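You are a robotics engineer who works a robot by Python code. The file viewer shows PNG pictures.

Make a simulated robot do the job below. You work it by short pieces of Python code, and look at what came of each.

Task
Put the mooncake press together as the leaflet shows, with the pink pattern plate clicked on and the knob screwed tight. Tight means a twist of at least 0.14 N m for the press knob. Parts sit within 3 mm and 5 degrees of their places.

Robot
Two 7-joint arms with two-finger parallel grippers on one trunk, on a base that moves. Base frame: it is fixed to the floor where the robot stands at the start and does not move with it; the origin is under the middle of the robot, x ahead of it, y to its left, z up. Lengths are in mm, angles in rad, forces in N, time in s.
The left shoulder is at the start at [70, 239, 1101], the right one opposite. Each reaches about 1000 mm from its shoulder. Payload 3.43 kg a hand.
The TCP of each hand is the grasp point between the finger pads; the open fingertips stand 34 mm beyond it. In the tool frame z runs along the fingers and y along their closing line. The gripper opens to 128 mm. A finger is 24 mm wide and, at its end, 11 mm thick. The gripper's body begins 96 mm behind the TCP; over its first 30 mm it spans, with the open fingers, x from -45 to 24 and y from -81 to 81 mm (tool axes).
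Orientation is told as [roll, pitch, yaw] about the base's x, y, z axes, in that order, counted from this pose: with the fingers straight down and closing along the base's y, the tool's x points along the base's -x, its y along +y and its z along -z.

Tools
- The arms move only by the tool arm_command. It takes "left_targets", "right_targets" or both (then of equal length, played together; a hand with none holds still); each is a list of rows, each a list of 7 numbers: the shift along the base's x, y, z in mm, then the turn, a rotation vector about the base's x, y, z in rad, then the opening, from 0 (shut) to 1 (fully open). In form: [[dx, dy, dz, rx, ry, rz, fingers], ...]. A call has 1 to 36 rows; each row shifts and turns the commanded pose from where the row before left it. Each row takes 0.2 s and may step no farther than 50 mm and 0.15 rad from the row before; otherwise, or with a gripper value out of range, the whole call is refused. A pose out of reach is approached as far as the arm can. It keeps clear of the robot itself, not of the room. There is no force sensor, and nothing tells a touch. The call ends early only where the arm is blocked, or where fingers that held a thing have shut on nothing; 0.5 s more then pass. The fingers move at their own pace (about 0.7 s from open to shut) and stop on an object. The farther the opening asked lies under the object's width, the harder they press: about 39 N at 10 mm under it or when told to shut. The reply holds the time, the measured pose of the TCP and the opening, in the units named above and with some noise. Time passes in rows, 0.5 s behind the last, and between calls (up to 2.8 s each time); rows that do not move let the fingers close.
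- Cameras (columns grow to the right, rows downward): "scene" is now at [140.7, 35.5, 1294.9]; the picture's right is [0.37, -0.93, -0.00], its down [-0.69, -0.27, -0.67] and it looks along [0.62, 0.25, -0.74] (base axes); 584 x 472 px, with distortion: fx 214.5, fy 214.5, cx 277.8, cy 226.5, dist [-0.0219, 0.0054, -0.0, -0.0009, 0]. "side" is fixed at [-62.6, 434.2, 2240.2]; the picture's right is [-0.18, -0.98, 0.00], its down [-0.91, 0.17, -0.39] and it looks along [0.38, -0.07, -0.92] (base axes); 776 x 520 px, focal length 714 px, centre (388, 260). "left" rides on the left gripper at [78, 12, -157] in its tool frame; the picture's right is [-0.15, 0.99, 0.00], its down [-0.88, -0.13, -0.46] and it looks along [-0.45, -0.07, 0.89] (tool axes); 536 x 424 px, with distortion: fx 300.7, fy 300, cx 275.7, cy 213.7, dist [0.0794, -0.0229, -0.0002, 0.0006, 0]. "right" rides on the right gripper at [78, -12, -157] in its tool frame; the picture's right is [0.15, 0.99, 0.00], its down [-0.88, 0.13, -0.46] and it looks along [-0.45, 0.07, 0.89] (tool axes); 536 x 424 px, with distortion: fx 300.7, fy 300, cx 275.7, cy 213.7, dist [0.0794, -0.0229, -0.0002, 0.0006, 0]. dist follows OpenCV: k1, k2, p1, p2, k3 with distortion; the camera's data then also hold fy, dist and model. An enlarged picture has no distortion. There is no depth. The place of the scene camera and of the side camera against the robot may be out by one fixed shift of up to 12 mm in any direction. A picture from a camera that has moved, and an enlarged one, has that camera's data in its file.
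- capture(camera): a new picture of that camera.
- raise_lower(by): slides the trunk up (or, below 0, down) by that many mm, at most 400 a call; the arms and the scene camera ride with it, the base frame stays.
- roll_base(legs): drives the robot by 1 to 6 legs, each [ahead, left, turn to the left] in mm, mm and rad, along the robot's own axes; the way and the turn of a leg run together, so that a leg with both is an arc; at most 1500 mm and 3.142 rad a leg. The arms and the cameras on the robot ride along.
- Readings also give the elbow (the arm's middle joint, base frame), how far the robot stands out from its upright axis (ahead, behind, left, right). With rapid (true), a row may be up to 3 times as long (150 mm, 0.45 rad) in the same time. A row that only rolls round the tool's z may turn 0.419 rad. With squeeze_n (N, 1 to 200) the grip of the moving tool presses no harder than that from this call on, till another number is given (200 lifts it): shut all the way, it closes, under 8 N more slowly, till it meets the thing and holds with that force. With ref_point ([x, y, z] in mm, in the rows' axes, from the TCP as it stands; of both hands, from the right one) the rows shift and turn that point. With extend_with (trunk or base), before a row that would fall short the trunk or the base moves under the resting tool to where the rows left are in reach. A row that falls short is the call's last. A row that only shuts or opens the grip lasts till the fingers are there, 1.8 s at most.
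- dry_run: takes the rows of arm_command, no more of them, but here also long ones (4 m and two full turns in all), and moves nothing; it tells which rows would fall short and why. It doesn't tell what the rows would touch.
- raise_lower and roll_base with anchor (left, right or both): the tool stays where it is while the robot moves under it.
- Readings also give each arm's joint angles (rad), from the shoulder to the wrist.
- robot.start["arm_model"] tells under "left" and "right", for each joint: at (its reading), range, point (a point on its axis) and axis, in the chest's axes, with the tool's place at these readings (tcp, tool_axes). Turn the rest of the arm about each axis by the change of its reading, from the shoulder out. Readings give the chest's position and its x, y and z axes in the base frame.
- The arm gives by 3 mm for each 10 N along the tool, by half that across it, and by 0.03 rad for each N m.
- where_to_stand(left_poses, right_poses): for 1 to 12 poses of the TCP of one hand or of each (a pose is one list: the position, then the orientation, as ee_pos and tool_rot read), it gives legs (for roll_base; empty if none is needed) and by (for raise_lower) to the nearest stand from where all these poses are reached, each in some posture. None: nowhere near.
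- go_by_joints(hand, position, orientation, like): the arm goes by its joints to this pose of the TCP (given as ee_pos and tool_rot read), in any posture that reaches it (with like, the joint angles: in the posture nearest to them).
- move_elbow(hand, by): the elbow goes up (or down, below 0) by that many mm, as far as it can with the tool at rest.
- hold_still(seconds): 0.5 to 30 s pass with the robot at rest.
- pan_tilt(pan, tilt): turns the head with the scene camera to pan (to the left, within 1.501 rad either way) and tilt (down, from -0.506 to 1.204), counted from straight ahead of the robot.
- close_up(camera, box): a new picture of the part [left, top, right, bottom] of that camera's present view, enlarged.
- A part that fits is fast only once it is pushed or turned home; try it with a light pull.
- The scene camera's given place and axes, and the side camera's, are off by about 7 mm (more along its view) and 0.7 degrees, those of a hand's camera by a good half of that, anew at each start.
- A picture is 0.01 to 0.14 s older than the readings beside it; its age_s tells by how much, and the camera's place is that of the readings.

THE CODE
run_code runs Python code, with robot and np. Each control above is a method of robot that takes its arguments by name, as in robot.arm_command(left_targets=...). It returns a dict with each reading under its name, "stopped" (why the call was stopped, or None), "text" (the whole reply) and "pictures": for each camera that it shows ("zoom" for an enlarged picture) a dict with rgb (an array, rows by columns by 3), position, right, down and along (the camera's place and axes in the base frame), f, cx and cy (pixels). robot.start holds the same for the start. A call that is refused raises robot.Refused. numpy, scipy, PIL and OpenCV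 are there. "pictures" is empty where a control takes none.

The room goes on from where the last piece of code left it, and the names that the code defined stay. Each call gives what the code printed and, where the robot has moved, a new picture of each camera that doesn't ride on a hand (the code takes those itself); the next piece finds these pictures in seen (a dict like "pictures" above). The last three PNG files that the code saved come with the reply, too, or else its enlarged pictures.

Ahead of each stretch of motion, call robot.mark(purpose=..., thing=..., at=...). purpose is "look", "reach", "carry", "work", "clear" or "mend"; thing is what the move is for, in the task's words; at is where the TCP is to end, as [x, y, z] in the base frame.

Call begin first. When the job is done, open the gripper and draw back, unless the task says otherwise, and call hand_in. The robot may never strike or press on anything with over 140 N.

Request:
begin()

```text
The code runs in /workdir/runs/start0.
time: 0.0
left_ee_pos: [517.7, 402.5, 1174.9]
left_tool_rot: [-0.001, -0.001, 0.001]
left_width: 127.9
left_joint angles: [-0.374, 2.323, 0.635, 1.67, -0.873, 1.614, -2.644]
left_elbow: [206.5, 537.3, 1377.4]
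right_ee_pos: [360.5, -35.5, 1115.9]
right_tool_rot: [-0.002, 0.001, 0.002]
right_width: 127.9
right_joint angles: [1.805, 0.257, -1.0, 2.14, -1.009, 1.944, -1.082]
right_elbow: [475.6, -322.8, 1217.4]
trunk travel left (down, up): [-581.0, 359.0]
robot x, y, heading: [4.1, 0.4, -0.002]
stands out: [571.0, 299.0, 628.0, 400.0]
chest position: [3.3, 1.2, 1100.5]
chest axes: [[1.0, 0.0, -0.0035], [0.0, 1.0, -0.0013], [0.0035, 0.0013, 1.0]]
head pan, tilt: [0.374, 0.833]
at 0 s; pictures: scene, side
```

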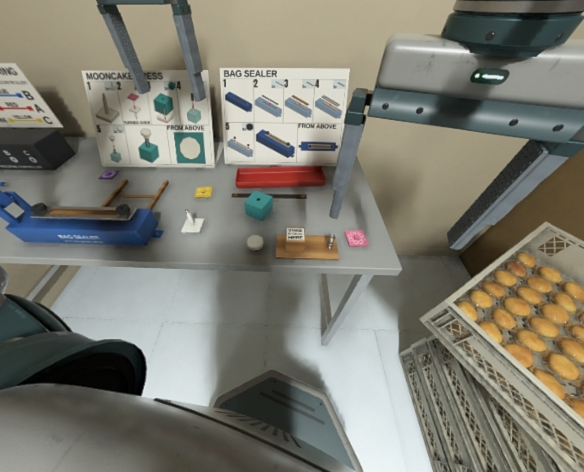

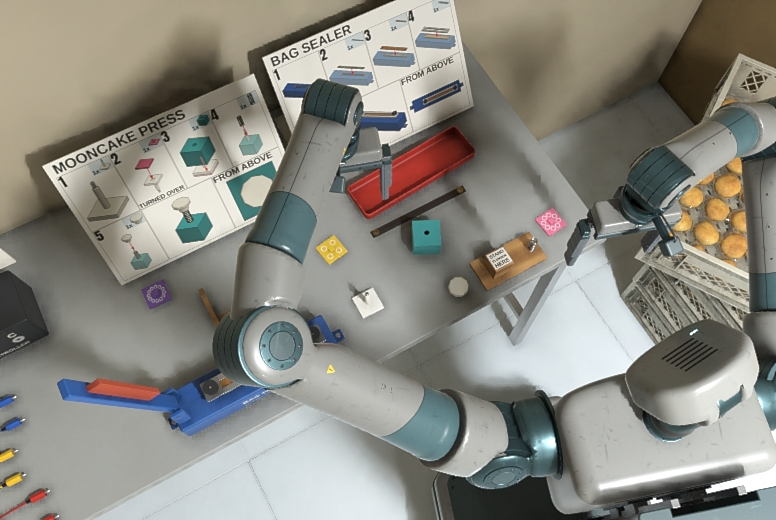

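```python
from PIL import Image
import os
def save(p,name,scale=1):
    im=Image.fromarray(np.asarray(p['rgb']).astype(np.uint8))
    if scale!=1: im=im.resize((int(im.width*scale),int(im.height*scale)),Image.LANCZOS)
    im.save(name)
def zoom(cam,box,name=None):
    r=robot.close_up(camera=cam,box=box)
    p=r['pictures']['zoom']
    if name: save(p,name)
    return p
z1=zoom('side',[35,65,295,295],'a.png')
z2=zoom('scene',[75,60,220,175],'b.png')
z3=zoom('side',[400,180,580,320],'c.png')
print(z1['rgb'].shape, {k:v for k,v in z1.items() if k!='rgb'})
print(robot.start.keys())
print(robot.start['arm_model'])
```

```text
(520, 776, 3) {'position': array([ -62.6,  434.2, 2240.2]), 'right': array([-0.1819, -0.9833,  0.    ]), 'down': array([-0.9053,  0.1675, -0.3903]), 'along': array([ 0.3838, -0.071 , -0.9207]), 'f': 1615.0, 'cx': 877.2, 'cy': 440.9, 'age_s': 0.106}
dict_keys(['stopped', 'text', 'time', 'left_ee_pos', 'left_tool_rot', 'left_width', 'left_joint angles', 'left_elbow', 'right_ee_pos', 'right_tool_rot', 'right_width', 'right_joint angles', 'right_elbow', 'trunk travel left (down, up)', 'robot x, y, heading', 'stands out', 'chest position', 'chest axes', 'head pan, tilt', 'pictures', 'arm_model'])
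{'left': {'at': [-0.37298, 2.32338, 0.63565, 1.67011, -0.87179, 1.61478, -2.644], 'range': [[-1.15192, 2.96706], [-0.40143, 2.56563], [-2.56563, 2.56563], [0.03491, 2.51327], [-2.86234, 2.86234], [-2.00713, 2.00713], [-3.00197, 3.00197]], 'point': [[66.2, 161.9, 0.8], [66.2, 238.0, 0.9], [97.9, 331.7, 82.9], [201.6, 537.1, 278.0], [307.1, 508.2, 304.4], [508.0, 399.2, 315.7], [508.4, 399.3, 260.7]], 'axis': [[0.0, -1.0, -0.0013], [0.9325, 0.0005, -0.3612], [-0.2469, -0.7291, -0.6383], [0.3414, 0.551, -0.7614], [-0.878, 0.4762, -0.049], [0.4766, 0.8791, 0.0049], [-0.0068, -0.0018, 1.0]], 'slides': [False, False, False, False, False, False, False], 'tcp': [509.7, 399.6, 79.7], 'tool_axes': [[-1.0, -0.0008, -0.0069], [-0.0008, 1.0, 0.0018], [0.0068, 0.0018, -1.0]]}, 'right': {'at': [1.80415, 0.25639, -0.99938, 2.14012, -1.00828, 1.9443, -1.0821], 'range': [[-1.15192, 2.96706], [-0.40143, 2.56563], [-2.56563, 2.56563], [0.03491, 2.51327], [-2.86234, 2.86234], [-2.00713, 2.00713], [-3.00197, 3.00197]], 'point': [[66.2, -164.7, 0.4], [66.2, -240.9, 0.3], [187.0, -273.5, 29.4], [471.6, -323.1, 116.2], [451.6, -227.3, 171.7], [351.1, -39.2, 255.0], [351.4, -39.1, 200.0]], 'axis': [[0.0, -1.0, -0.0013], [0.2346, 0.0013, -0.9721], [0.9403, -0.2539, 0.2266], [-0.3306, -0.5242, 0.7848], [-0.4392, 0.8215, 0.3637], [-0.883, -0.4694, -0.0059], [0.0058, 0.0016, -1.0]], 'slides': [False, False, False, False, False, False, False], 'tcp': [352.5, -38.9, 19.0], 'tool_axes': [[-1.0, 0.0001, -0.0058], [0.0001, 1.0, 0.0016], [0.0058, 0.0016, -1.0]]}}
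at 0 s; pictures: a.png, b.png, c.png
```

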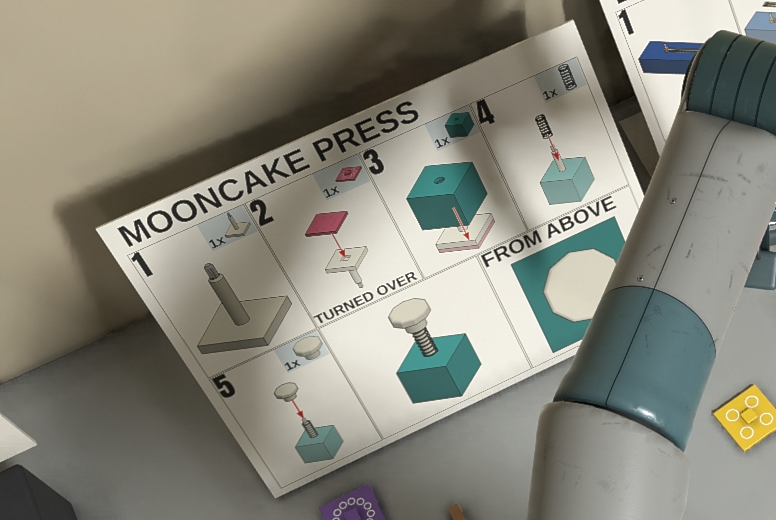

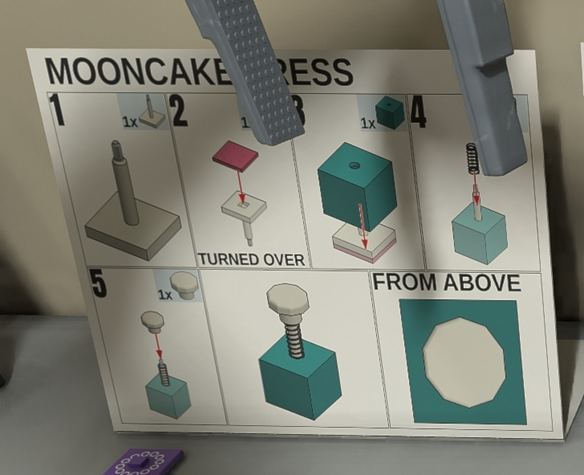

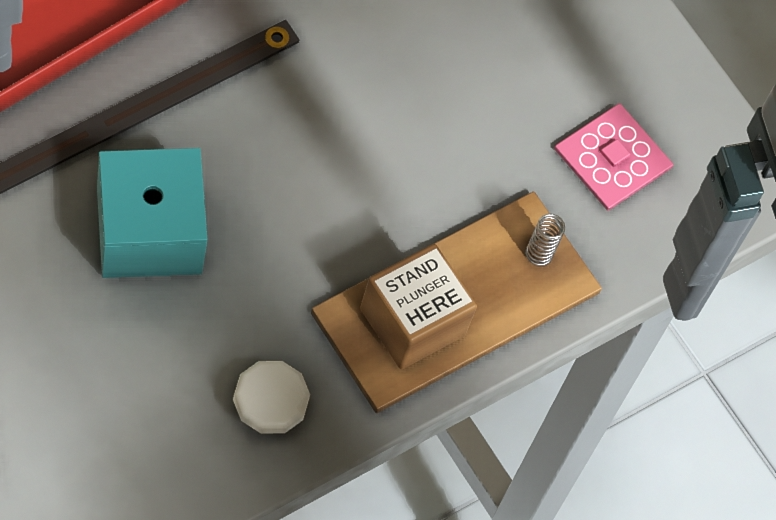

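```python
z1=zoom('side',[75,135,175,225],'a.png')
z2=zoom('side',[160,95,275,190],'b.png')
z3=zoom('side',[110,175,245,285],'c.png')
```

```text
at 0 s; pictures: a.png, b.png, c.png
```

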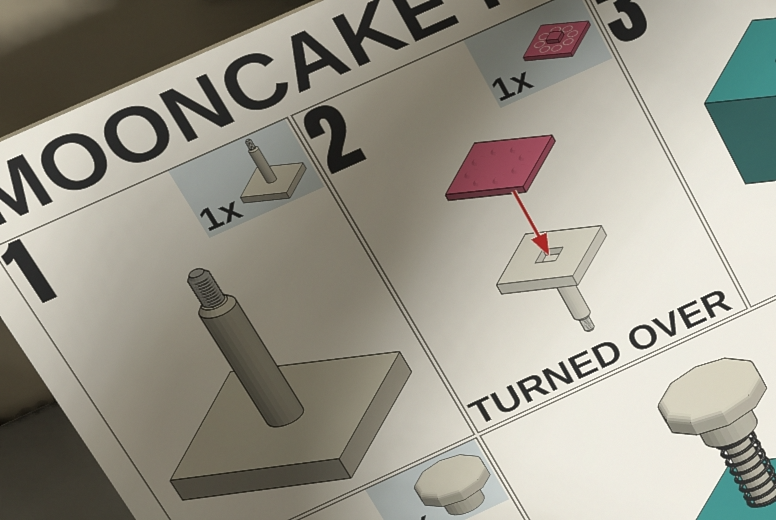

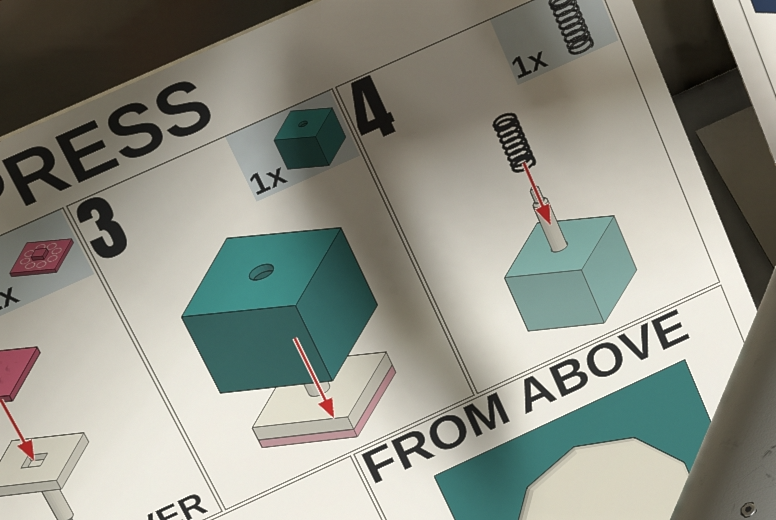

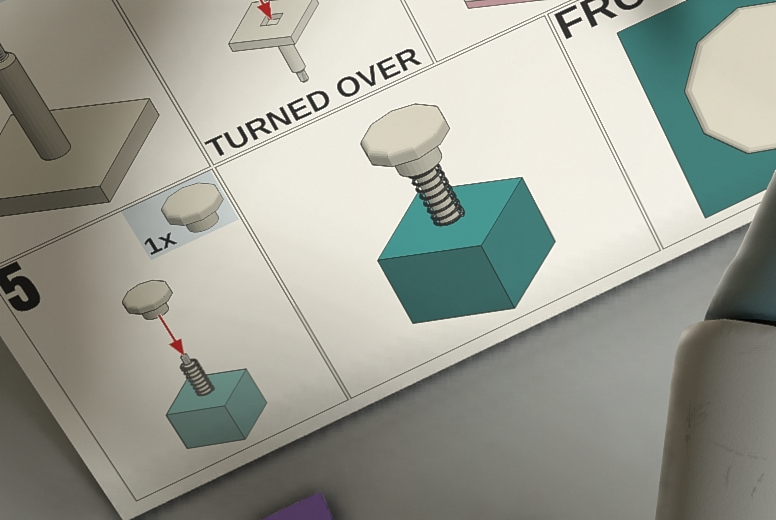

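```python
z1=zoom('side',[310,230,440,330],'a.png')
z2=zoom('side',[460,200,575,300],'b.png')
z3=zoom('scene',[270,205,380,275],'c.png')
```

```text
at 0 s; pictures: a.png, b.png, c.png
```

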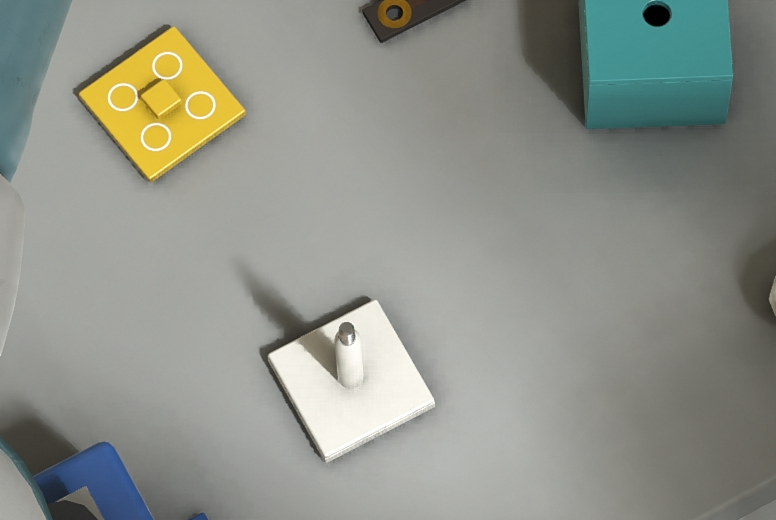

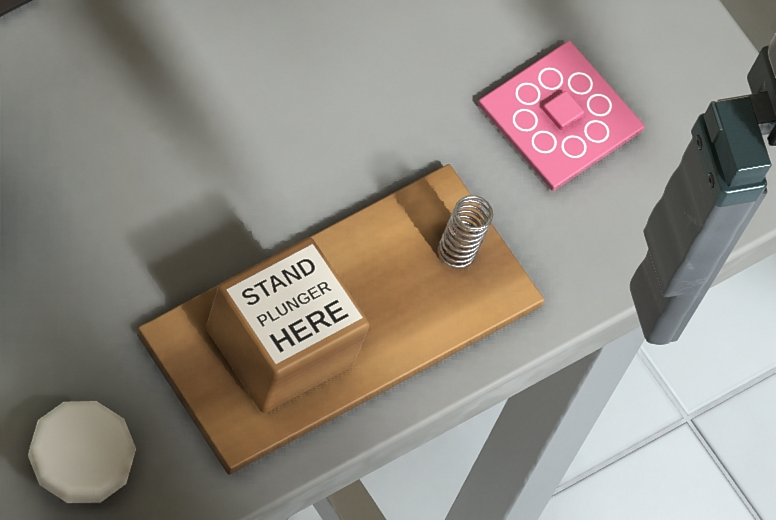

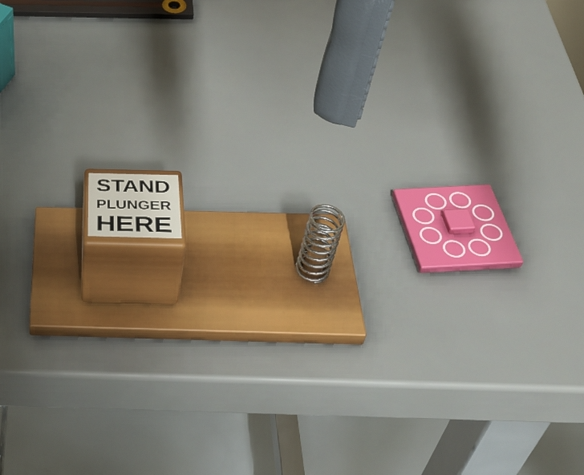

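```python
import cv2
from scipy.spatial.transform import Rotation as Rot
def cap(cam,name=None,scale=1):
    r=robot.capture(camera=cam)
    p=r['pictures'][cam]
    if name: save(p,name,scale)
    return p
pl=cap('left','a.png',2); pr=cap('right','b.png',2)
print({k:v for k,v in pl.items() if k!='rgb'})
print({k:v for k,v in pr.items() if k!='rgb'})
r=robot.capture(camera='scene'); print(r['text'])
z3=zoom('scene',[165,175,285,265],'c.png')
```

```text
{'position': array([ 439.6,  414.2, 1332.9]), 'right': array([ 0.1446,  0.9894, -0.    ]), 'down': array([ 0.8809, -0.1287,  0.4556]), 'along': array([ 0.4508, -0.0658, -0.8902]), 'f': 300.7, 'cx': 275.7, 'cy': 213.7, 'fy': 300.0, 'dist': array([ 0.0794, -0.0229, -0.0002,  0.0006,  0.    ]), 'model': 'radial', 'age_s': 0.052}
{'position': array([ 283.2,  -48.1, 1273.8]), 'right': array([-1.466e-01,  9.892e-01, -7.000e-04]), 'down': array([0.8806, 0.1308, 0.4554]), 'along': array([ 0.4505,  0.0661, -0.8903]), 'f': 300.7, 'cx': 275.7, 'cy': 213.7, 'fy': 300.0, 'dist': array([ 0.0794, -0.0229, -0.0002,  0.0006,  0.    ]), 'model': 'radial', 'age_s': 0.037}
taken
at 0 s; pictures: a.png, b.png, c.png
```

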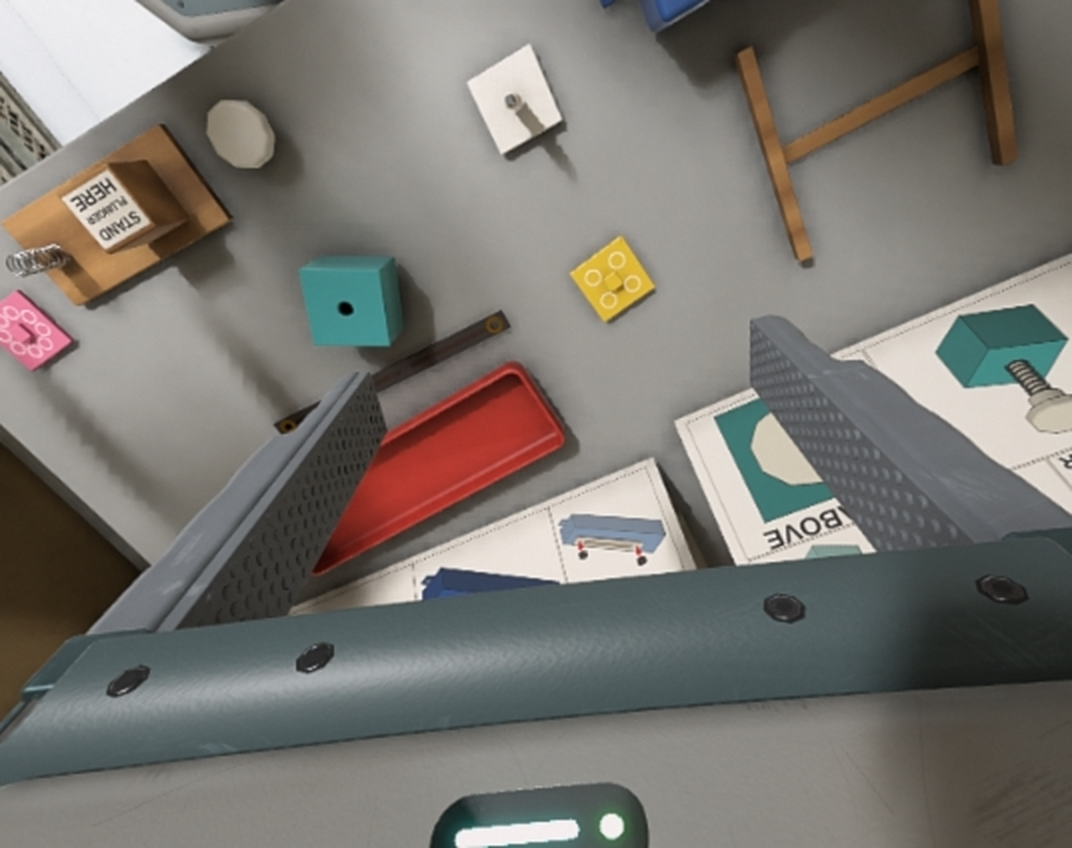

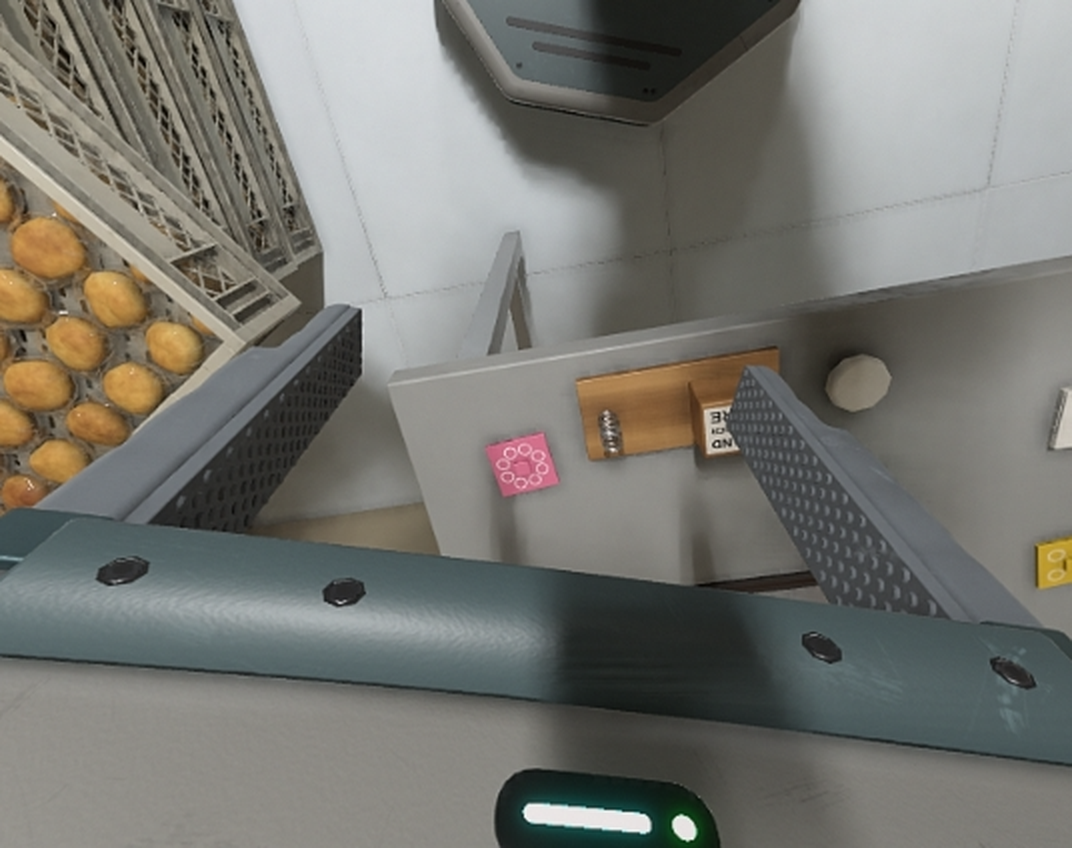

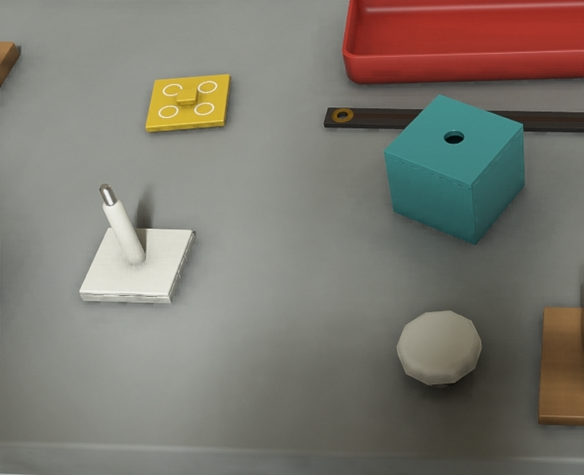

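```python
def ray(p,u,v):
    f=p['f']; fy=p.get('fy',f)
    if p.get('dist') is not None:
        K=np.array([[f,0,p['cx']],[0,fy,p['cy']],[0,0,1.]])
        x,y=cv2.undistortPoints(np.array([[[u,v]]],float),K,np.array(p['dist'],float)).ravel()
    else:
        x=(u-p['cx'])/f; y=(v-p['cy'])/fy
    d=np.array(p['along'])+x*np.array(p['right'])+y*np.array(p['down'])
    return np.array(p['position'],float), d/np.linalg.norm(d)
def onz(p,u,v,z):
    o,d=ray(p,u,v); return o+d*(z-o[2])/d[2]
def tri(obs):
    A=np.zeros((3,3));b=np.zeros(3);rs=[]
    for p,u,v in obs:
        o,d=ray(p,u,v); M=np.eye(3)-np.outer(d,d); A+=M;b+=M@o; rs.append((o,M))
    X=np.linalg.solve(A,b)
    return X,[round(float(np.linalg.norm(M@(X-o))),1) for o,M in rs]
def proj(p,X):
    X=np.atleast_2d(X)-np.array(p['position'])
    c=np.stack([X@p['right'],X@p['down'],X@p['along']],1)
    f=p['f']; fy=p.get('fy',f)
    if p.get('dist') is not None:
        K=np.array([[f,0,p['cx']],[0,fy,p['cy']],[0,0,1.]])
        return cv2.projectPoints(c,np.zeros(3),np.zeros(3),K,np.array(p['dist'],float))[0].reshape(-1,2)
    return np.stack([p['cx']+f*c[:,0]/c[:,2],p['cy']+fy*c[:,1]/c[:,2]],1)
np.set_printoptions(precision=3,suppress=True,linewidth=150)
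L1=zoom('left',[215,10,305,82],'a.png')
L2=zoom('left',[130,110,220,182],'b.png')
L3=zoom('left',[0,45,170,190],'c.png')
for z in (L1,L2,L3): print({k:v for k,v in z.items() if k!='rgb'}, z['rgb'].shape)
```

```text
{'position': array([ 439.6,  414.2, 1332.9]), 'right': array([ 0.145,  0.989, -0.   ]), 'down': array([ 0.881, -0.129,  0.456]), 'along': array([ 0.451, -0.066, -0.89 ]), 'f': 1819.8, 'cx': 361.2, 'cy': 1202.5, 'age_s': 0.052} (421, 536, 3)
{'position': array([ 439.6,  414.2, 1332.9]), 'right': array([ 0.145,  0.989, -0.   ]), 'down': array([ 0.881, -0.129,  0.456]), 'along': array([ 0.451, -0.066, -0.89 ]), 'f': 1771.4, 'cx': 852.3, 'cy': 605.1, 'age_s': 0.052} (421, 536, 3)
{'position': array([ 439.6,  414.2, 1332.9]), 'right': array([ 0.145,  0.989, -0.   ]), 'down': array([ 0.881, -0.129,  0.456]), 'along': array([ 0.451, -0.066, -0.89 ]), 'f': 893.7, 'cx': 789.5, 'cy': 488.3, 'age_s': 0.052} (421, 536, 3)
at 0 s; pictures: a.png, b.png, c.png
```

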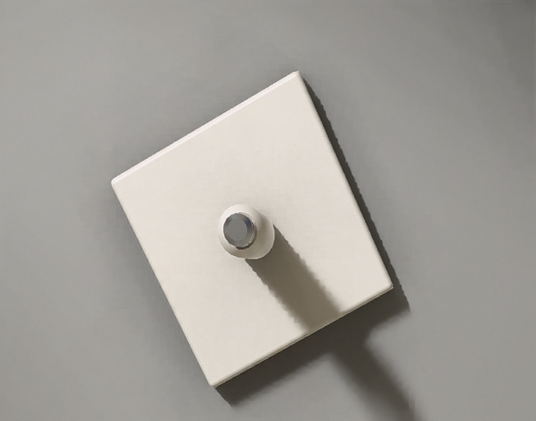

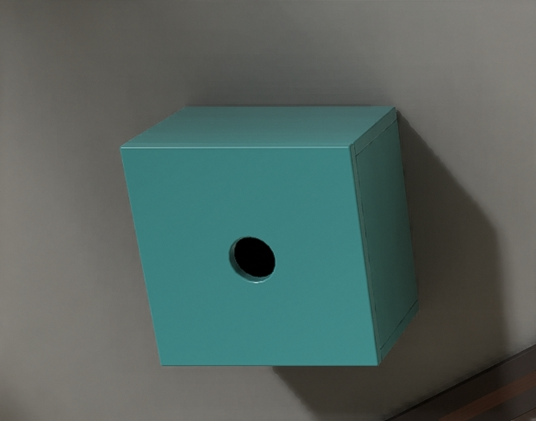

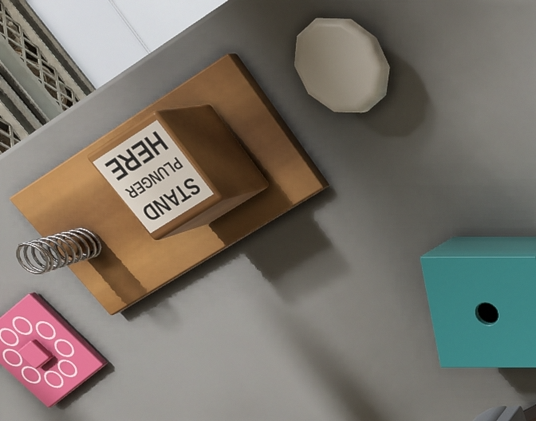

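```python
S1=zoom('scene',[150,190,240,262],None); save(S1,'a.png',2)
S2=zoom('scene',[222,182,312,254],None); save(S2,'b.png',2)
R1=zoom('right',[235,178,330,254],None); save(R1,'c.png',2)
for z in (S1,S2,R1): print({k:v for k,v in z.items() if k!='rgb'}, z['rgb'].shape)
```

```text
{'position': array([ 140.7,   35.5, 1294.9]), 'right': array([ 0.365, -0.931, -0.   ]), 'down': array([-0.691, -0.271, -0.671]), 'along': array([ 0.624,  0.245, -0.742]), 'f': 1378.8, 'cx': 826.6, 'cy': 240.4, 'age_s': 0.023} (475, 584, 3)
{'position': array([ 140.7,   35.5, 1294.9]), 'right': array([ 0.365, -0.931, -0.   ]), 'down': array([-0.691, -0.271, -0.671]), 'along': array([ 0.624,  0.245, -0.742]), 'f': 1389.5, 'cx': 361.8, 'cy': 292.6, 'age_s': 0.023} (475, 584, 3)
{'position': array([ 283.2,  -48.1, 1273.8]), 'right': array([-0.147,  0.989, -0.001]), 'down': array([0.881, 0.131, 0.455]), 'along': array([ 0.451,  0.066, -0.89 ]), 'f': 1664.6, 'cx': 230.5, 'cy': 197.8, 'age_s': 0.037} (421, 536, 3)
at 0 s; pictures: a.png, b.png, c.png
```

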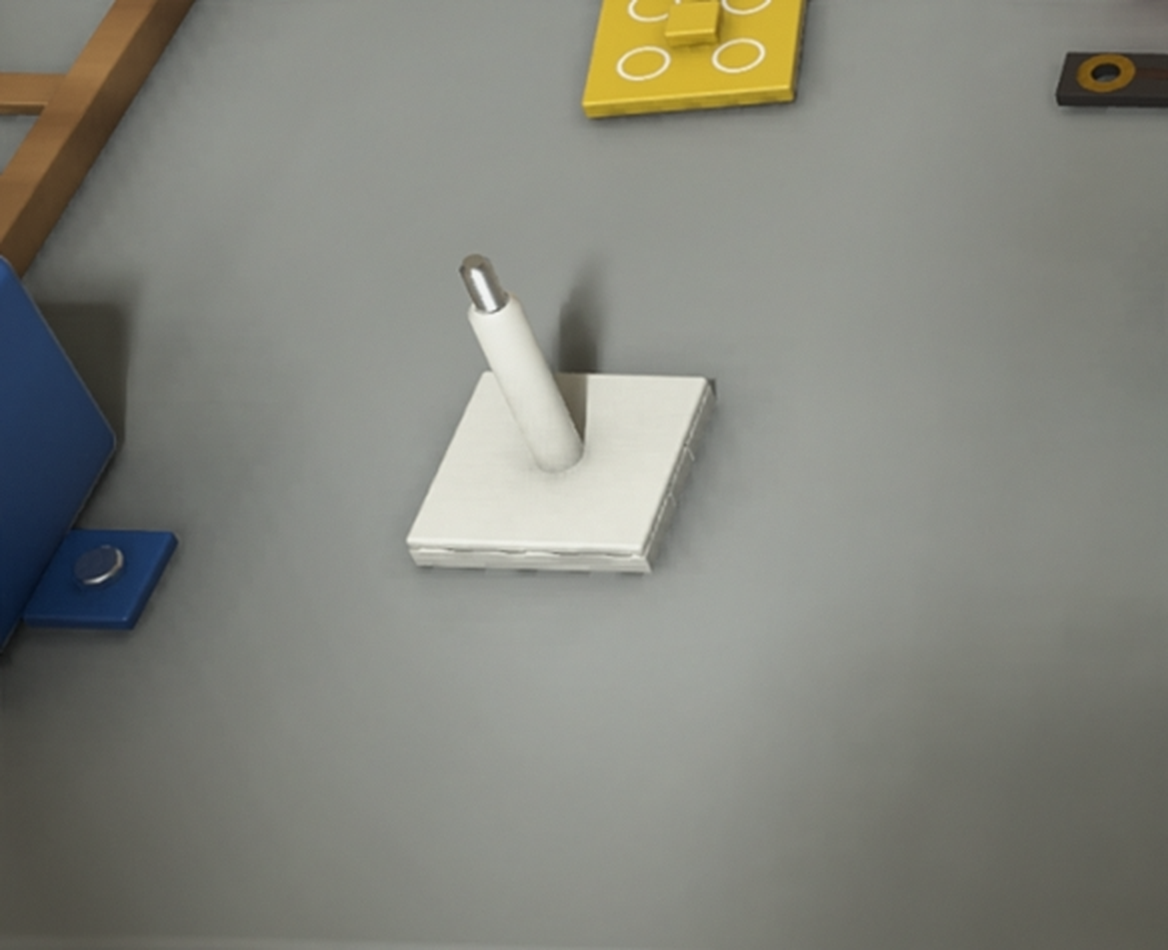

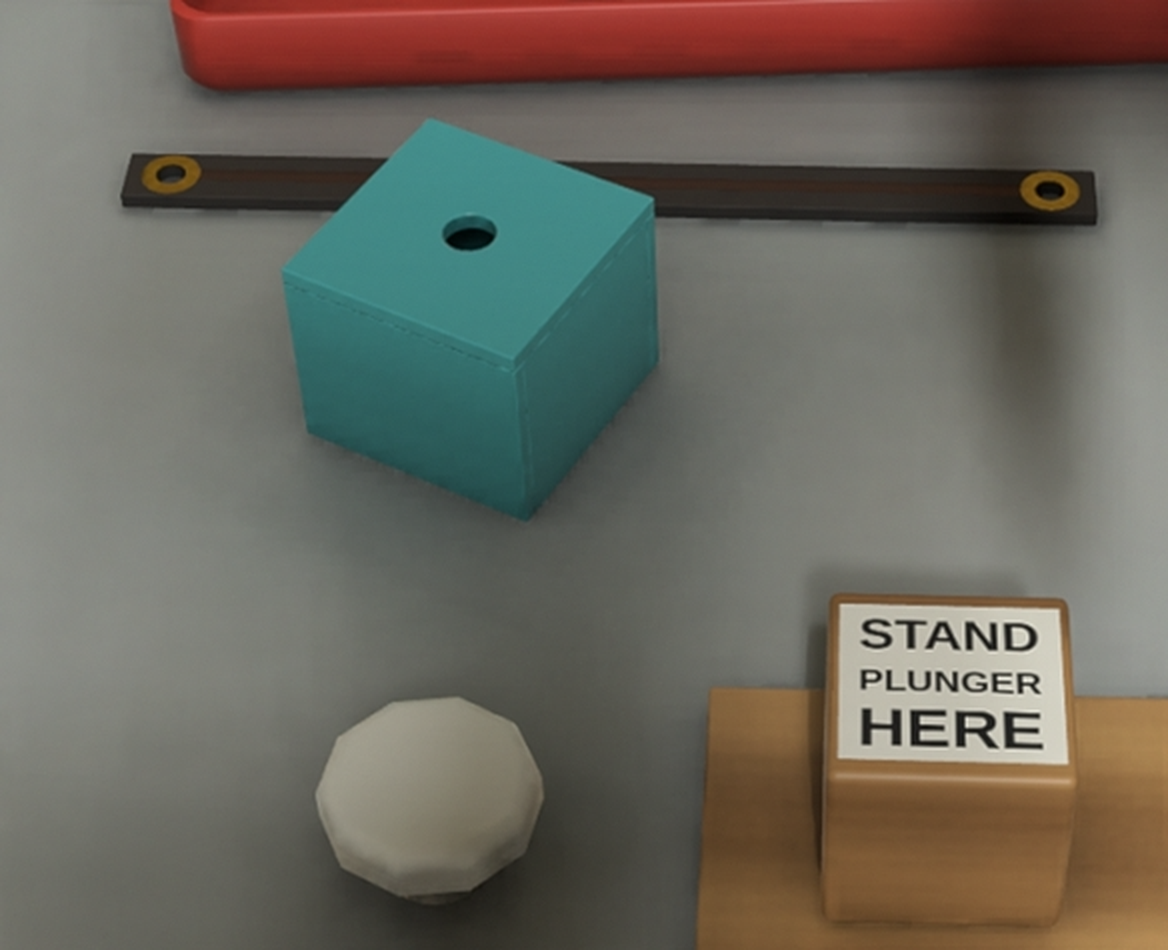

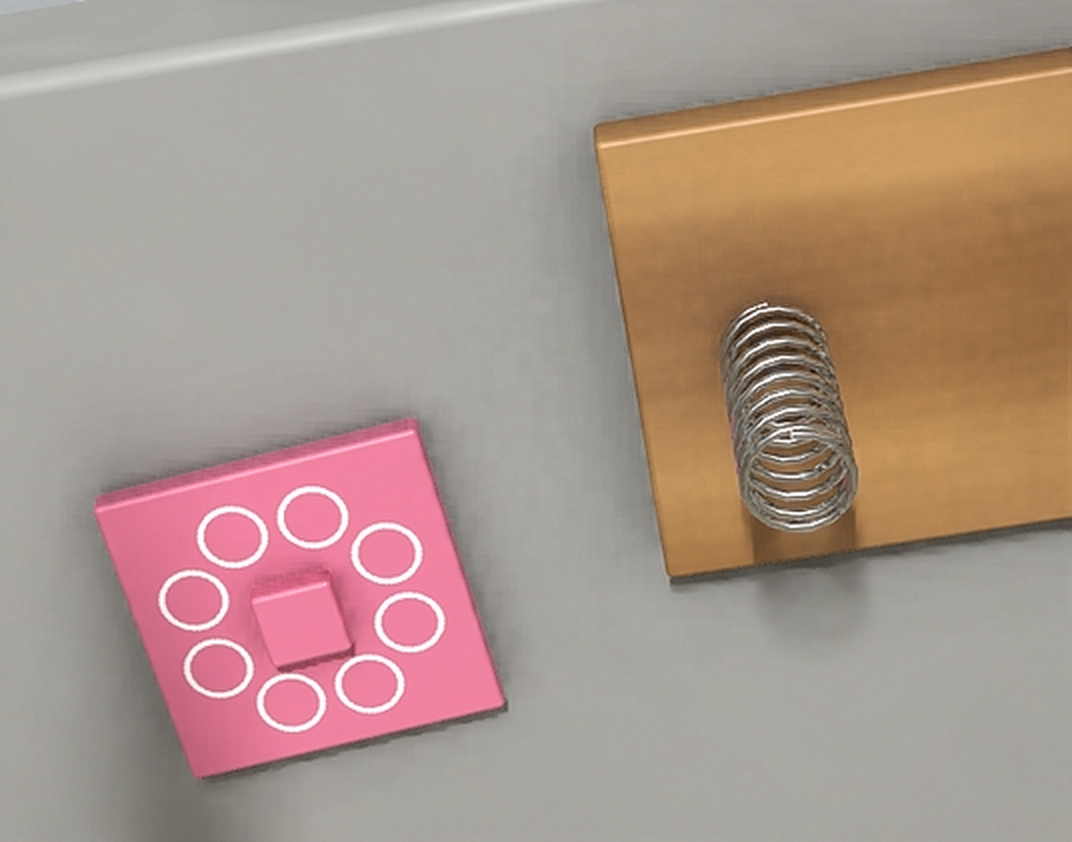

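```python
D1=zoom('side',[310,230,440,330]); D2=zoom('side',[460,200,575,300]); D3=zoom('side',[400,180,580,320]); S3=zoom('scene',[270,205,380,275])
h=lambda p,u,v:(p,u/2-0.25,v/2-0.25)
pts={
'pl_FL':[(D1,268,354),(L1,393,287),h(S1,485,373)],
'pl_FR':[(D1,377,299),(L1,213,387),h(S1,708,379)],
'pl_NR':[(D1,435,402),(L1,111,183),h(S1,642,548)],
'pl_NL':[(D1,325,457),(L1,299,72),h(S1,407,543)],
'pl_tip':[(D1,347,328),(L1,238,229),h(S1,475,262)],
'sl_FL':[(D3,99,151),(L2,377,365),h(S2,430,119)],
'sl_FR':[(D3,202,149),(L2,161,365),h(S2,654,199)],
'sl_NR':[(D3,207,241),(L2,121,148),h(S2,514,361)],
'sl_NL':[(D3,105,243),(L2,350,147),h(S2,283,270)],
'sl_hole':[(D3,153,195),(L2,252,259),h(S2,470,231)],
'sl_NLb':[(D3,103,277),(L2,397,107),h(S2,308,432)],
'sl_NRb':[(D3,203,274),(L2,188,107),h(S2,528,520)],
'pk_FL':[(D2,479,100),(L3,105,363),h(R1,505,703),(S3,393,190)],
'pk_FR':[(D2,570,41),(L3,49,407),h(R1,198,778),(S3,491,185)],
'pk_NR':[(D2,644,126),h(R1,96,511),(S3,523,263)],
'pk_NL':[(D2,555,185),(L3,31,294),h(R1,415,432),(S3,420,268)],
'pk_boss':[(D2,565,107),(L3,33,353),h(R1,302,624),(S3,459,218)],
'bd_FL':[(D2,139,327),(L3,323,188),h(S2,710,688),(S3,36,208)],
'bd_FR':[(D2,449,164),(L3,112,315),h(R1,669,577)],
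'bd_NR':[(D2,543,297),(L3,10,199),h(R1,596,147),(S3,366,335)],
'bd_NL':[(D2,229,468),(L3,229,54),(S3,30,327)],
'lb_FL':[(D2,227,288),(L3,213,194),h(S2,839,603)],
'lb_FR':[(D2,313,243),(L3,151,233),h(S2,1060,608)],
'lb_NR':[(D2,363,317),(L3,93,161),h(S2,1070,765)],
'lb_NL':[(D2,276,364),(L3,157,121),h(S2,838,759)],
'sp_top':[(D2,473,213),(L3,33,258),h(R1,799,481),(S3,328,217)],
'sp_bot':[(D2,457,251),(L3,86,243),h(R1,775,353),(S3,313,271)],
'knob':[(D2,82,449),(L3,339,66),h(S2,430,785)],
}
T={}
for k,o in pts.items():
    T[k],e=tri(o); print(k,T[k].round(1),e)
```

```text
pl_FL [439.9 419.9 868.9] [3.8, 4.1, 4.6]
pl_FR [455.1 374.6 868.6] [4.5, 3.8, 3.6]
pl_NR [410.2 359.7 866.8] [4.7, 4.3, 3.9]
pl_NL [395.  405.3 866.7] [4.1, 4.5, 4.8]
pl_tip [424.8 389.9 924.5] [4.1, 4.1, 4.2]
sl_FL [569.1 271.4 910.8] [5.0, 3.6, 1.7]
sl_FR [561.9 215.5 908.9] [6.2, 4.8, 2.2]
sl_NR [507.8 223.6 906.7] [5.6, 4.0, 2.2]
sl_NL [514.9 279.  909. ] [5.2, 3.6, 2.1]
sl_hole [538.3 247.5 909.8] [5.4, 4.0, 1.8]
sl_NLb [515.  279.  861.5] [5.6, 3.9, 2.3]
sl_NRb [507.9 223.2 859.7] [6.3, 4.6, 2.2]
pk_FL [551.5   1.9 853.3] [4.3, 6.0, 6.6, 9.5]
pk_FR [571.4 -42.9 854. ] [3.9, 6.0, 6.4, 9.7]
pk_NR [519.4 -61.2 869. ] [1.6, 7.0, 5.6]
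pk_NL [508.2 -18.6 852.7] [4.5, 5.4, 6.0, 8.5]
pk_boss [539.1 -30.5 858.9] [4.2, 6.3, 6.6, 9.5]
bd_FL [474.2 168.2 865.5] [6.4, 4.1, 1.6, 1.2]
bd_FR [526.2  17.7 845.4] [3.5, 2.4, 1.2]
bd_NR [459.7  -0.6 854.5] [3.6, 4.8, 5.7, 7.5]
bd_NL [410.2 145.  860.4] [5.5, 3.6, 2.5]
lb_FL [467.1 139.1 908.6] [6.1, 4.4, 2.9]
lb_FR [480.4 101.  907.4] [6.1, 5.1, 3.5]
lb_NR [446.7  88.9 905.7] [5.9, 5.0, 3.4]
lb_NL [433.8 127.1 906.4] [5.9, 4.0, 3.0]
sp_top [485.6  29.7 895. ] [3.6, 5.0, 6.1, 8.6]
sp_bot [485.6  29.3 856.6] [3.9, 4.3, 5.5, 7.5]
knob [422.5 203.6 878.7] [5.5, 3.5, 2.5]
at 0 s; pictures: 022_zoom.png, 023_zoom.png, 024_zoom.png
```

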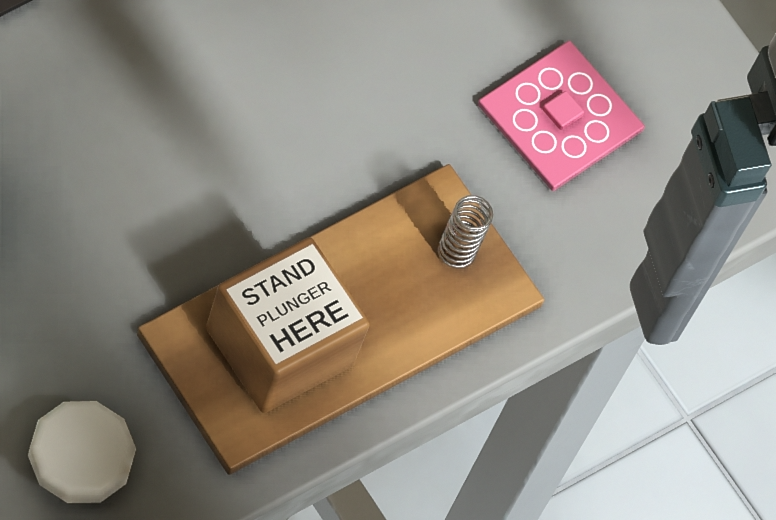

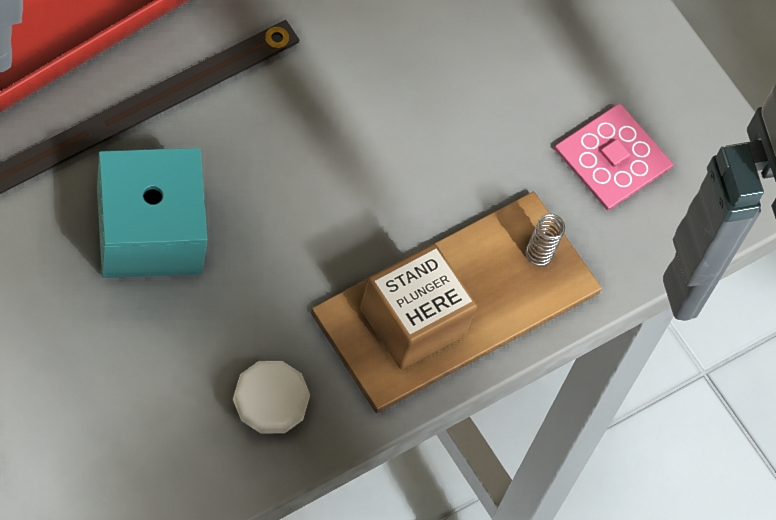

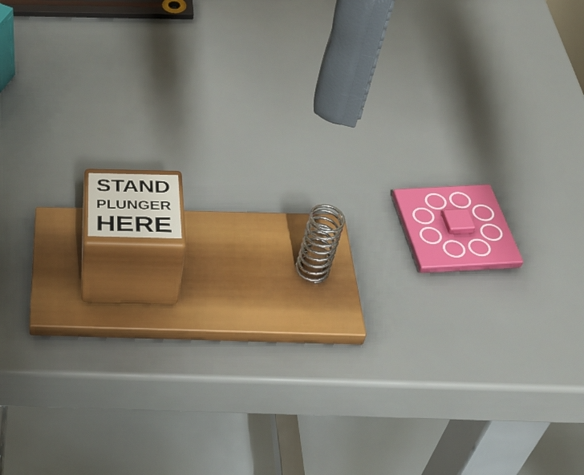

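```python
from scipy.optimize import least_squares
def camname(p):
    z=p['position']
    if z[2]>2000: return 'side'
    if abs(z[0]-140.7)<1: return 'scene'
    return 'left' if z[1]>200 else 'right'
def adj(p,c):
    q=dict(p); R0=np.stack([p['right'],p['down'],p['along']],1)
    R=R0@Rot.from_rotvec(c[3:]).as_matrix()
    q['position']=np.array(p['position'])+R0@c[:3]
    q['right'],q['down'],q['along']=R[:,0],R[:,1],R[:,2]
    return q
cams=['side','scene','left','right']; keys=list(pts)
def res(x):
    C={c:x[6*i:6*i+6] for i,c in enumerate(cams)}
    P={k:x[24+3*i:27+3*i] for i,k in enumerate(keys)}
    r=[]
    for k in keys:
        for p,u,v in pts[k]:
            r+=list((proj(adj(p,C[camname(p)]),P[k])[0]-[u,v])/1.0)
    for c in cams:
        s=(8,0.007) if c in('side','scene') else (2.5,0.0045)
        r+=list(C[c][:3]/s[0])+list(C[c][3:]/s[1])
    for g in ('pl','sl','pk','bd','lb'):
        zs=np.array([P[g+'_'+s][2] for s in('FL','FR','NR','NL')]); r+=list((zs-zs.mean())/0.2)
    r+=list((P['sp_top']-P['sp_bot'])[:2]/0.7)
    r+=list((P['pl_tip']-np.mean([P['pl_'+s] for s in('FL','FR','NR','NL')],0))[:2]/0.4)
    r+=list((P['sl_NL']-P['sl_NLb'])[:2]/0.4)+list((P['sl_NR']-P['sl_NRb'])[:2]/0.4)
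    return np.array(r)
x0=np.concatenate([np.zeros(24)]+[T[k] for k in keys])
sol=least_squares(res,x0,loss='soft_l1',x_scale='jac')
C0={c:sol.x[6*i:6*i+6] for i,c in enumerate(cams)}
P0={k:sol.x[24+3*i:27+3*i] for i,k in enumerate(keys)}
print(np.sqrt(np.mean(sol.fun**2)))
for c in cams: print(c,C0[c][:3],np.degrees(C0[c][3:]))
for k in keys: print(k,P0[k].round(1))
for g in ('pl','sl','pk','bd','lb'):
    Q=np.array([P0[g+'_'+s] for s in('FL','FR','NR','NL')])
    e=np.roll(Q,-1,0)-Q
    print(g,Q.mean(0).round(1),np.linalg.norm(e,axis=1).round(1),(np.degrees(np.arctan2(e[:,1],e[:,0]))%90).round(1))
FL1=zoom('left',[140,165,230,237]);FL2=zoom('left',[350,140,440,212]);FR1=zoom('right',[115,135,205,207]);FR2=zoom('right',[340,165,430,237])
Image.fromarray(np.vstack([np.hstack([FL1['rgb'],FL2['rgb']]),np.hstack([FR1['rgb'],FR2['rgb']])]).astype(np.uint8)).save('a.png')
```

```text
0.5654684110055239
side [ 2.896 -2.555 -1.482] [-0.223 -0.178  0.116]
scene [ 5.606  9.395 12.55 ] [-0.285  0.201  0.752]
left [ 0.089 -0.32  -0.534] [-0.004 -0.334 -0.16 ]
right [ 0.517  0.433 -0.169] [-0.044  0.056 -0.065]
pl_FL [443.1 418.3 850.5]
pl_FR [458.3 371.9 850.4]
pl_NR [412.2 356.6 850.5]
pl_NL [396.9 403.2 850.4]
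pl_tip [427.5 387.5 907.5]
sl_FL [574.8 265.7 891.3]
sl_FR [566.5 209.2 891.3]
sl_NR [510.5 217.6 891.3]
sl_NL [518.7 274.  891.3]
sl_hole [542.4 241.7 892.2]
sl_NLb [518.7 274.2 843.2]
sl_NRb [510.5 217.7 843.3]
pk_FL [549.6  -1.  848.6]
pk_FR [569.7 -45.7 848.7]
pk_NR [525.6 -65.5 848.6]
pk_NL [505.9 -21.2 848.6]
pk_boss [537.2 -33.3 854.1]
bd_FL [475.1 161.7 850.9]
bd_FR [523.   19.1 850.8]
bd_NR [457.3  -3.  850.9]
bd_NL [409.  139.6 850.9]
lb_FL [467.2 132.8 896.4]
lb_FR [480.   94.7 896.4]
lb_NR [445.5  83.1 896.4]
lb_NL [432.7 121.3 896.4]
sp_top [483.6  27.  890.8]
sp_bot [483.4  26.9 853.1]
knob [422.5 198.2 866.4]
pl [427.6 387.5 850.4] [48.8 48.5 49.1 48.6] [18.1 18.4 18.2 18.1]
sl [542.6 241.6 891.3] [57.  56.7 56.9 56.7] [81.7 81.5 81.8 81.6]
pk [537.7 -33.4 848.6] [49.  48.3 48.4 48.2] [24.2 24.1 24.  24.7]
bd [466.1  79.4 850.9] [150.4  69.3 150.6  69.6] [18.6 18.6 18.7 18.4]
lb [456.3 108.  896.4] [40.1 36.5 40.3 36.3] [18.7 18.6 18.4 18.4]
at 0 s; pictures: a.png
```

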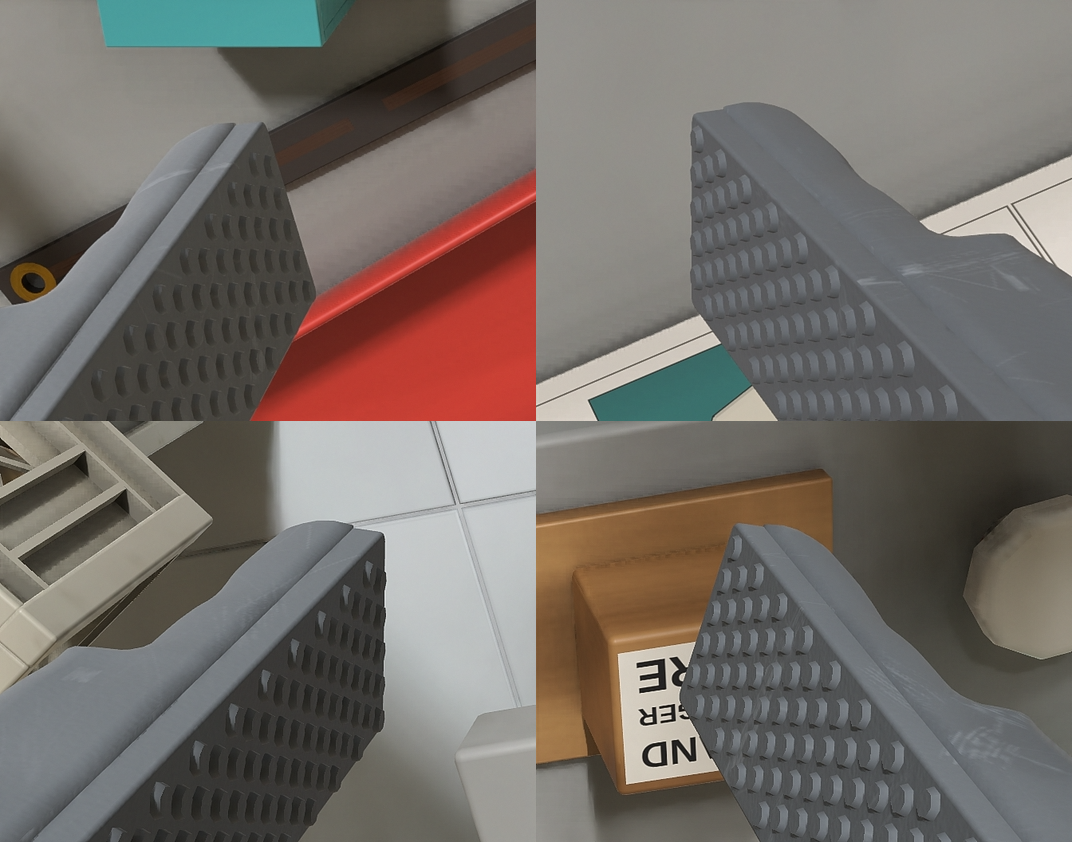

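```python
R0m=np.diag([-1.,1,-1])
def toolR(rpy): return Rot.from_euler('xyz',rpy).as_matrix()@R0m
st=robot.start
def pose(r,h): return np.array(r[h+'_ee_pos'],float),toolR(r[h+'_tool_rot'])
r=robot.capture(camera='left'); print(r.keys())
for h_,F1,F2 in(('left',FL1,FL2),('right',FR1,FR2)):
    t,R=pose(st,h_)
    print(h_, R.T@(F1['position']-t), R.T@F1['right'],R.T@F1['down'],R.T@F1['along'])
    for F,s in((F1,-1),(F2,1)):
        print(proj(F,[t+R@np.array([x,s*64,34]) for x in(12,-12)]).round(1).tolist())
obs={'left':[(FL1,-1,[(264,122),(316,298)]),(FL2,1,[(694-536,113),(692-536,302)])],'right':[(FR1,-1,[(384,533-421),(384,723-421)]),(FR2,1,[(734-536,524-421),(681-536,699-421)])]}
for h_ in obs:
    t,R=pose(st,h_)
    for F,s,uv in obs[h_]:
        for u,v in uv:
            o,d=ray(F,u,v); o=R.T@(o-t); d=R.T@d
            print(h_,s,(u,v),(o+d*(34-o[2])/d[2]).round(1))
```

```text
dict_keys(['stopped', 'text', 'taken', 'pictures'])
left [  77.93   11.62 -158.09] [-0.146  0.989 -0.001] [-0.881 -0.13  -0.455] [-0.45  -0.065  0.891]
[[233.5, 118.6], [289.8, 298.8]]
[[127.6, 107.4], [128.8, 304.2]]
right [  77.483  -12.761 -157.797] [ 0.145  0.989 -0.001] [-0.88   0.128 -0.457] [-0.452  0.067  0.89 ]
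[[395.0, 131.6], [393.8, 328.8]]
[[206.0, 112.2], [149.2, 293.2]]
left -1 (264, 122) [ 11.1 -60.6  34. ]
left -1 (316, 298) [-12.4 -60.7  34. ]
left 1 (158, 113) [10.9 67.4 34. ]
left 1 (156, 302) [-12.2  67.2  34. ]
right -1 (384, 112) [ 14.1 -65.2  34. ]
right -1 (384, 302) [ -8.7 -65.2  34. ]
right 1 (198, 103) [13.  62.7 34. ]
right 1 (145, 278) [-10.   62.9  34. ]
at 0 s; pictures: none, as the robot has not moved
```

```python
def fingres(C):
    r=[]
    for h_ in obs:
        t,R=pose(st,h_)
        for F,s,uv in obs[h_]:
            q=proj(adj(F,C[h_]),[t+R@np.array([x,s*63.95,34]) for x in(11.6,-11.6)])
            r+=list(((q-np.array(uv))/4).ravel())
    return r
def res2(x):
    C={c:x[6*i:6*i+6] for i,c in enumerate(cams)}
    return np.concatenate([res(x),fingres(C)])
sol=least_squares(res2,sol.x,loss='soft_l1',x_scale='jac')
C0={c:sol.x[6*i:6*i+6] for i,c in enumerate(cams)}
P0={k:sol.x[24+3*i:27+3*i] for i,k in enumerate(keys)}
for c in cams: print(c,C0[c][:3],np.degrees(C0[c][3:]))
def quad(P,g):
    Q=np.array([P[g+'_'+s] for s in('FL','FR','NR','NL')]); e=np.roll(Q,-1,0)-Q
    print(g,Q.mean(0).round(1),np.linalg.norm(e,axis=1).round(1),(np.degrees(np.arctan2(e[:,1],e[:,0]))%90).round(1))
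for g in ('pl','sl','pk','bd','lb'): quad(P0,g)
for k in ('pl_tip','sl_NLb','sp_top','sp_bot','knob','pk_boss'): print(k,P0[k].round(1))
def drow(p0,R0,p1,R1,g): return list(np.array(p1)-p0)+list(Rot.from_matrix(R1@R0.T).as_rotvec())+[g]
def rpyd(r,p,y): return toolR(np.radians([r,p,y]))
def dry(h_,cur,seq):
    rows=[];p,R=cur
    for p1,R1 in seq:
        rows.append([float(v) for v in drow(p,R,p1,R1,0.5)]);p,R=np.array(p1,float),R1
    return robot.dry_run(**{h_+'_targets':rows})['text']
print(dry('left',pose(st,'left'),[([428,388,890],rpyd(0,0,18)),([480,200,990],rpyd(0,0,20)),([538,-33,930],rpyd(0,0,24)),([538,-33,888],rpyd(0,0,24)),([500,30,980],rpyd(0,0,20)),([456,108,945],rpyd(0,0,18.6))]))
print(dry('right',pose(st,'right'),[([500,-25,950],rpyd(0,68,-71.4)),([488,12,882],rpyd(0,68,-71.4)),([460,95,1000],rpyd(0,68,-71.4)),([460,95,895],rpyd(0,68,-71.4))]))
```

```text
side [ 5.347 -3.192  4.45 ] [-0.212 -0.21   0.081]
scene [ 6.544  8.475 13.864] [-0.252  0.18   0.705]
left [-1.98  -0.226 -0.033] [-0.025 -0.327 -0.185]
right [0.917 1.924 0.95 ] [-0.007  0.031 -0.261]
pl [427.9 385.5 852.6] [48.5 48.3 48.8 48.3] [18.2 18.4 18.2 18.1]
sl [542.3 240.5 893.3] [56.7 56.3 56.6 56.4] [81.7 81.5 81.8 81.6]
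pk [537.6 -33.  851.1] [48.7 48.  48.1 47.8] [24.3 24.2 24.1 24.9]
bd [466.3  79.  853.1] [149.5  68.9 149.8  69.2] [18.6 18.7 18.7 18.5]
lb [456.6 107.5 898.4] [39.9 36.3 40.1 36.1] [18.7 18.7 18.4 18.4]
pl_tip [427.7 385.5 909.3]
sl_NLb [518.5 272.8 845.5]
sp_top [483.6  27.  892.8]
sp_bot [483.6  26.8 855.3]
knob [422.8 197.2 868.5]
pk_boss [537.  -32.9 856.6]
left hand would fall short: row 3, 4, 5, 6 (row 3: joint 1, 2 at its end (1 is at the shoulder); short by 165.0 mm and 0.035 rad; another posture of the arm reaches the last pose; with extend_with the robot looks for a place from which the rows are in reach)
every row is in reach
at 0 s; pictures: scene, side
```

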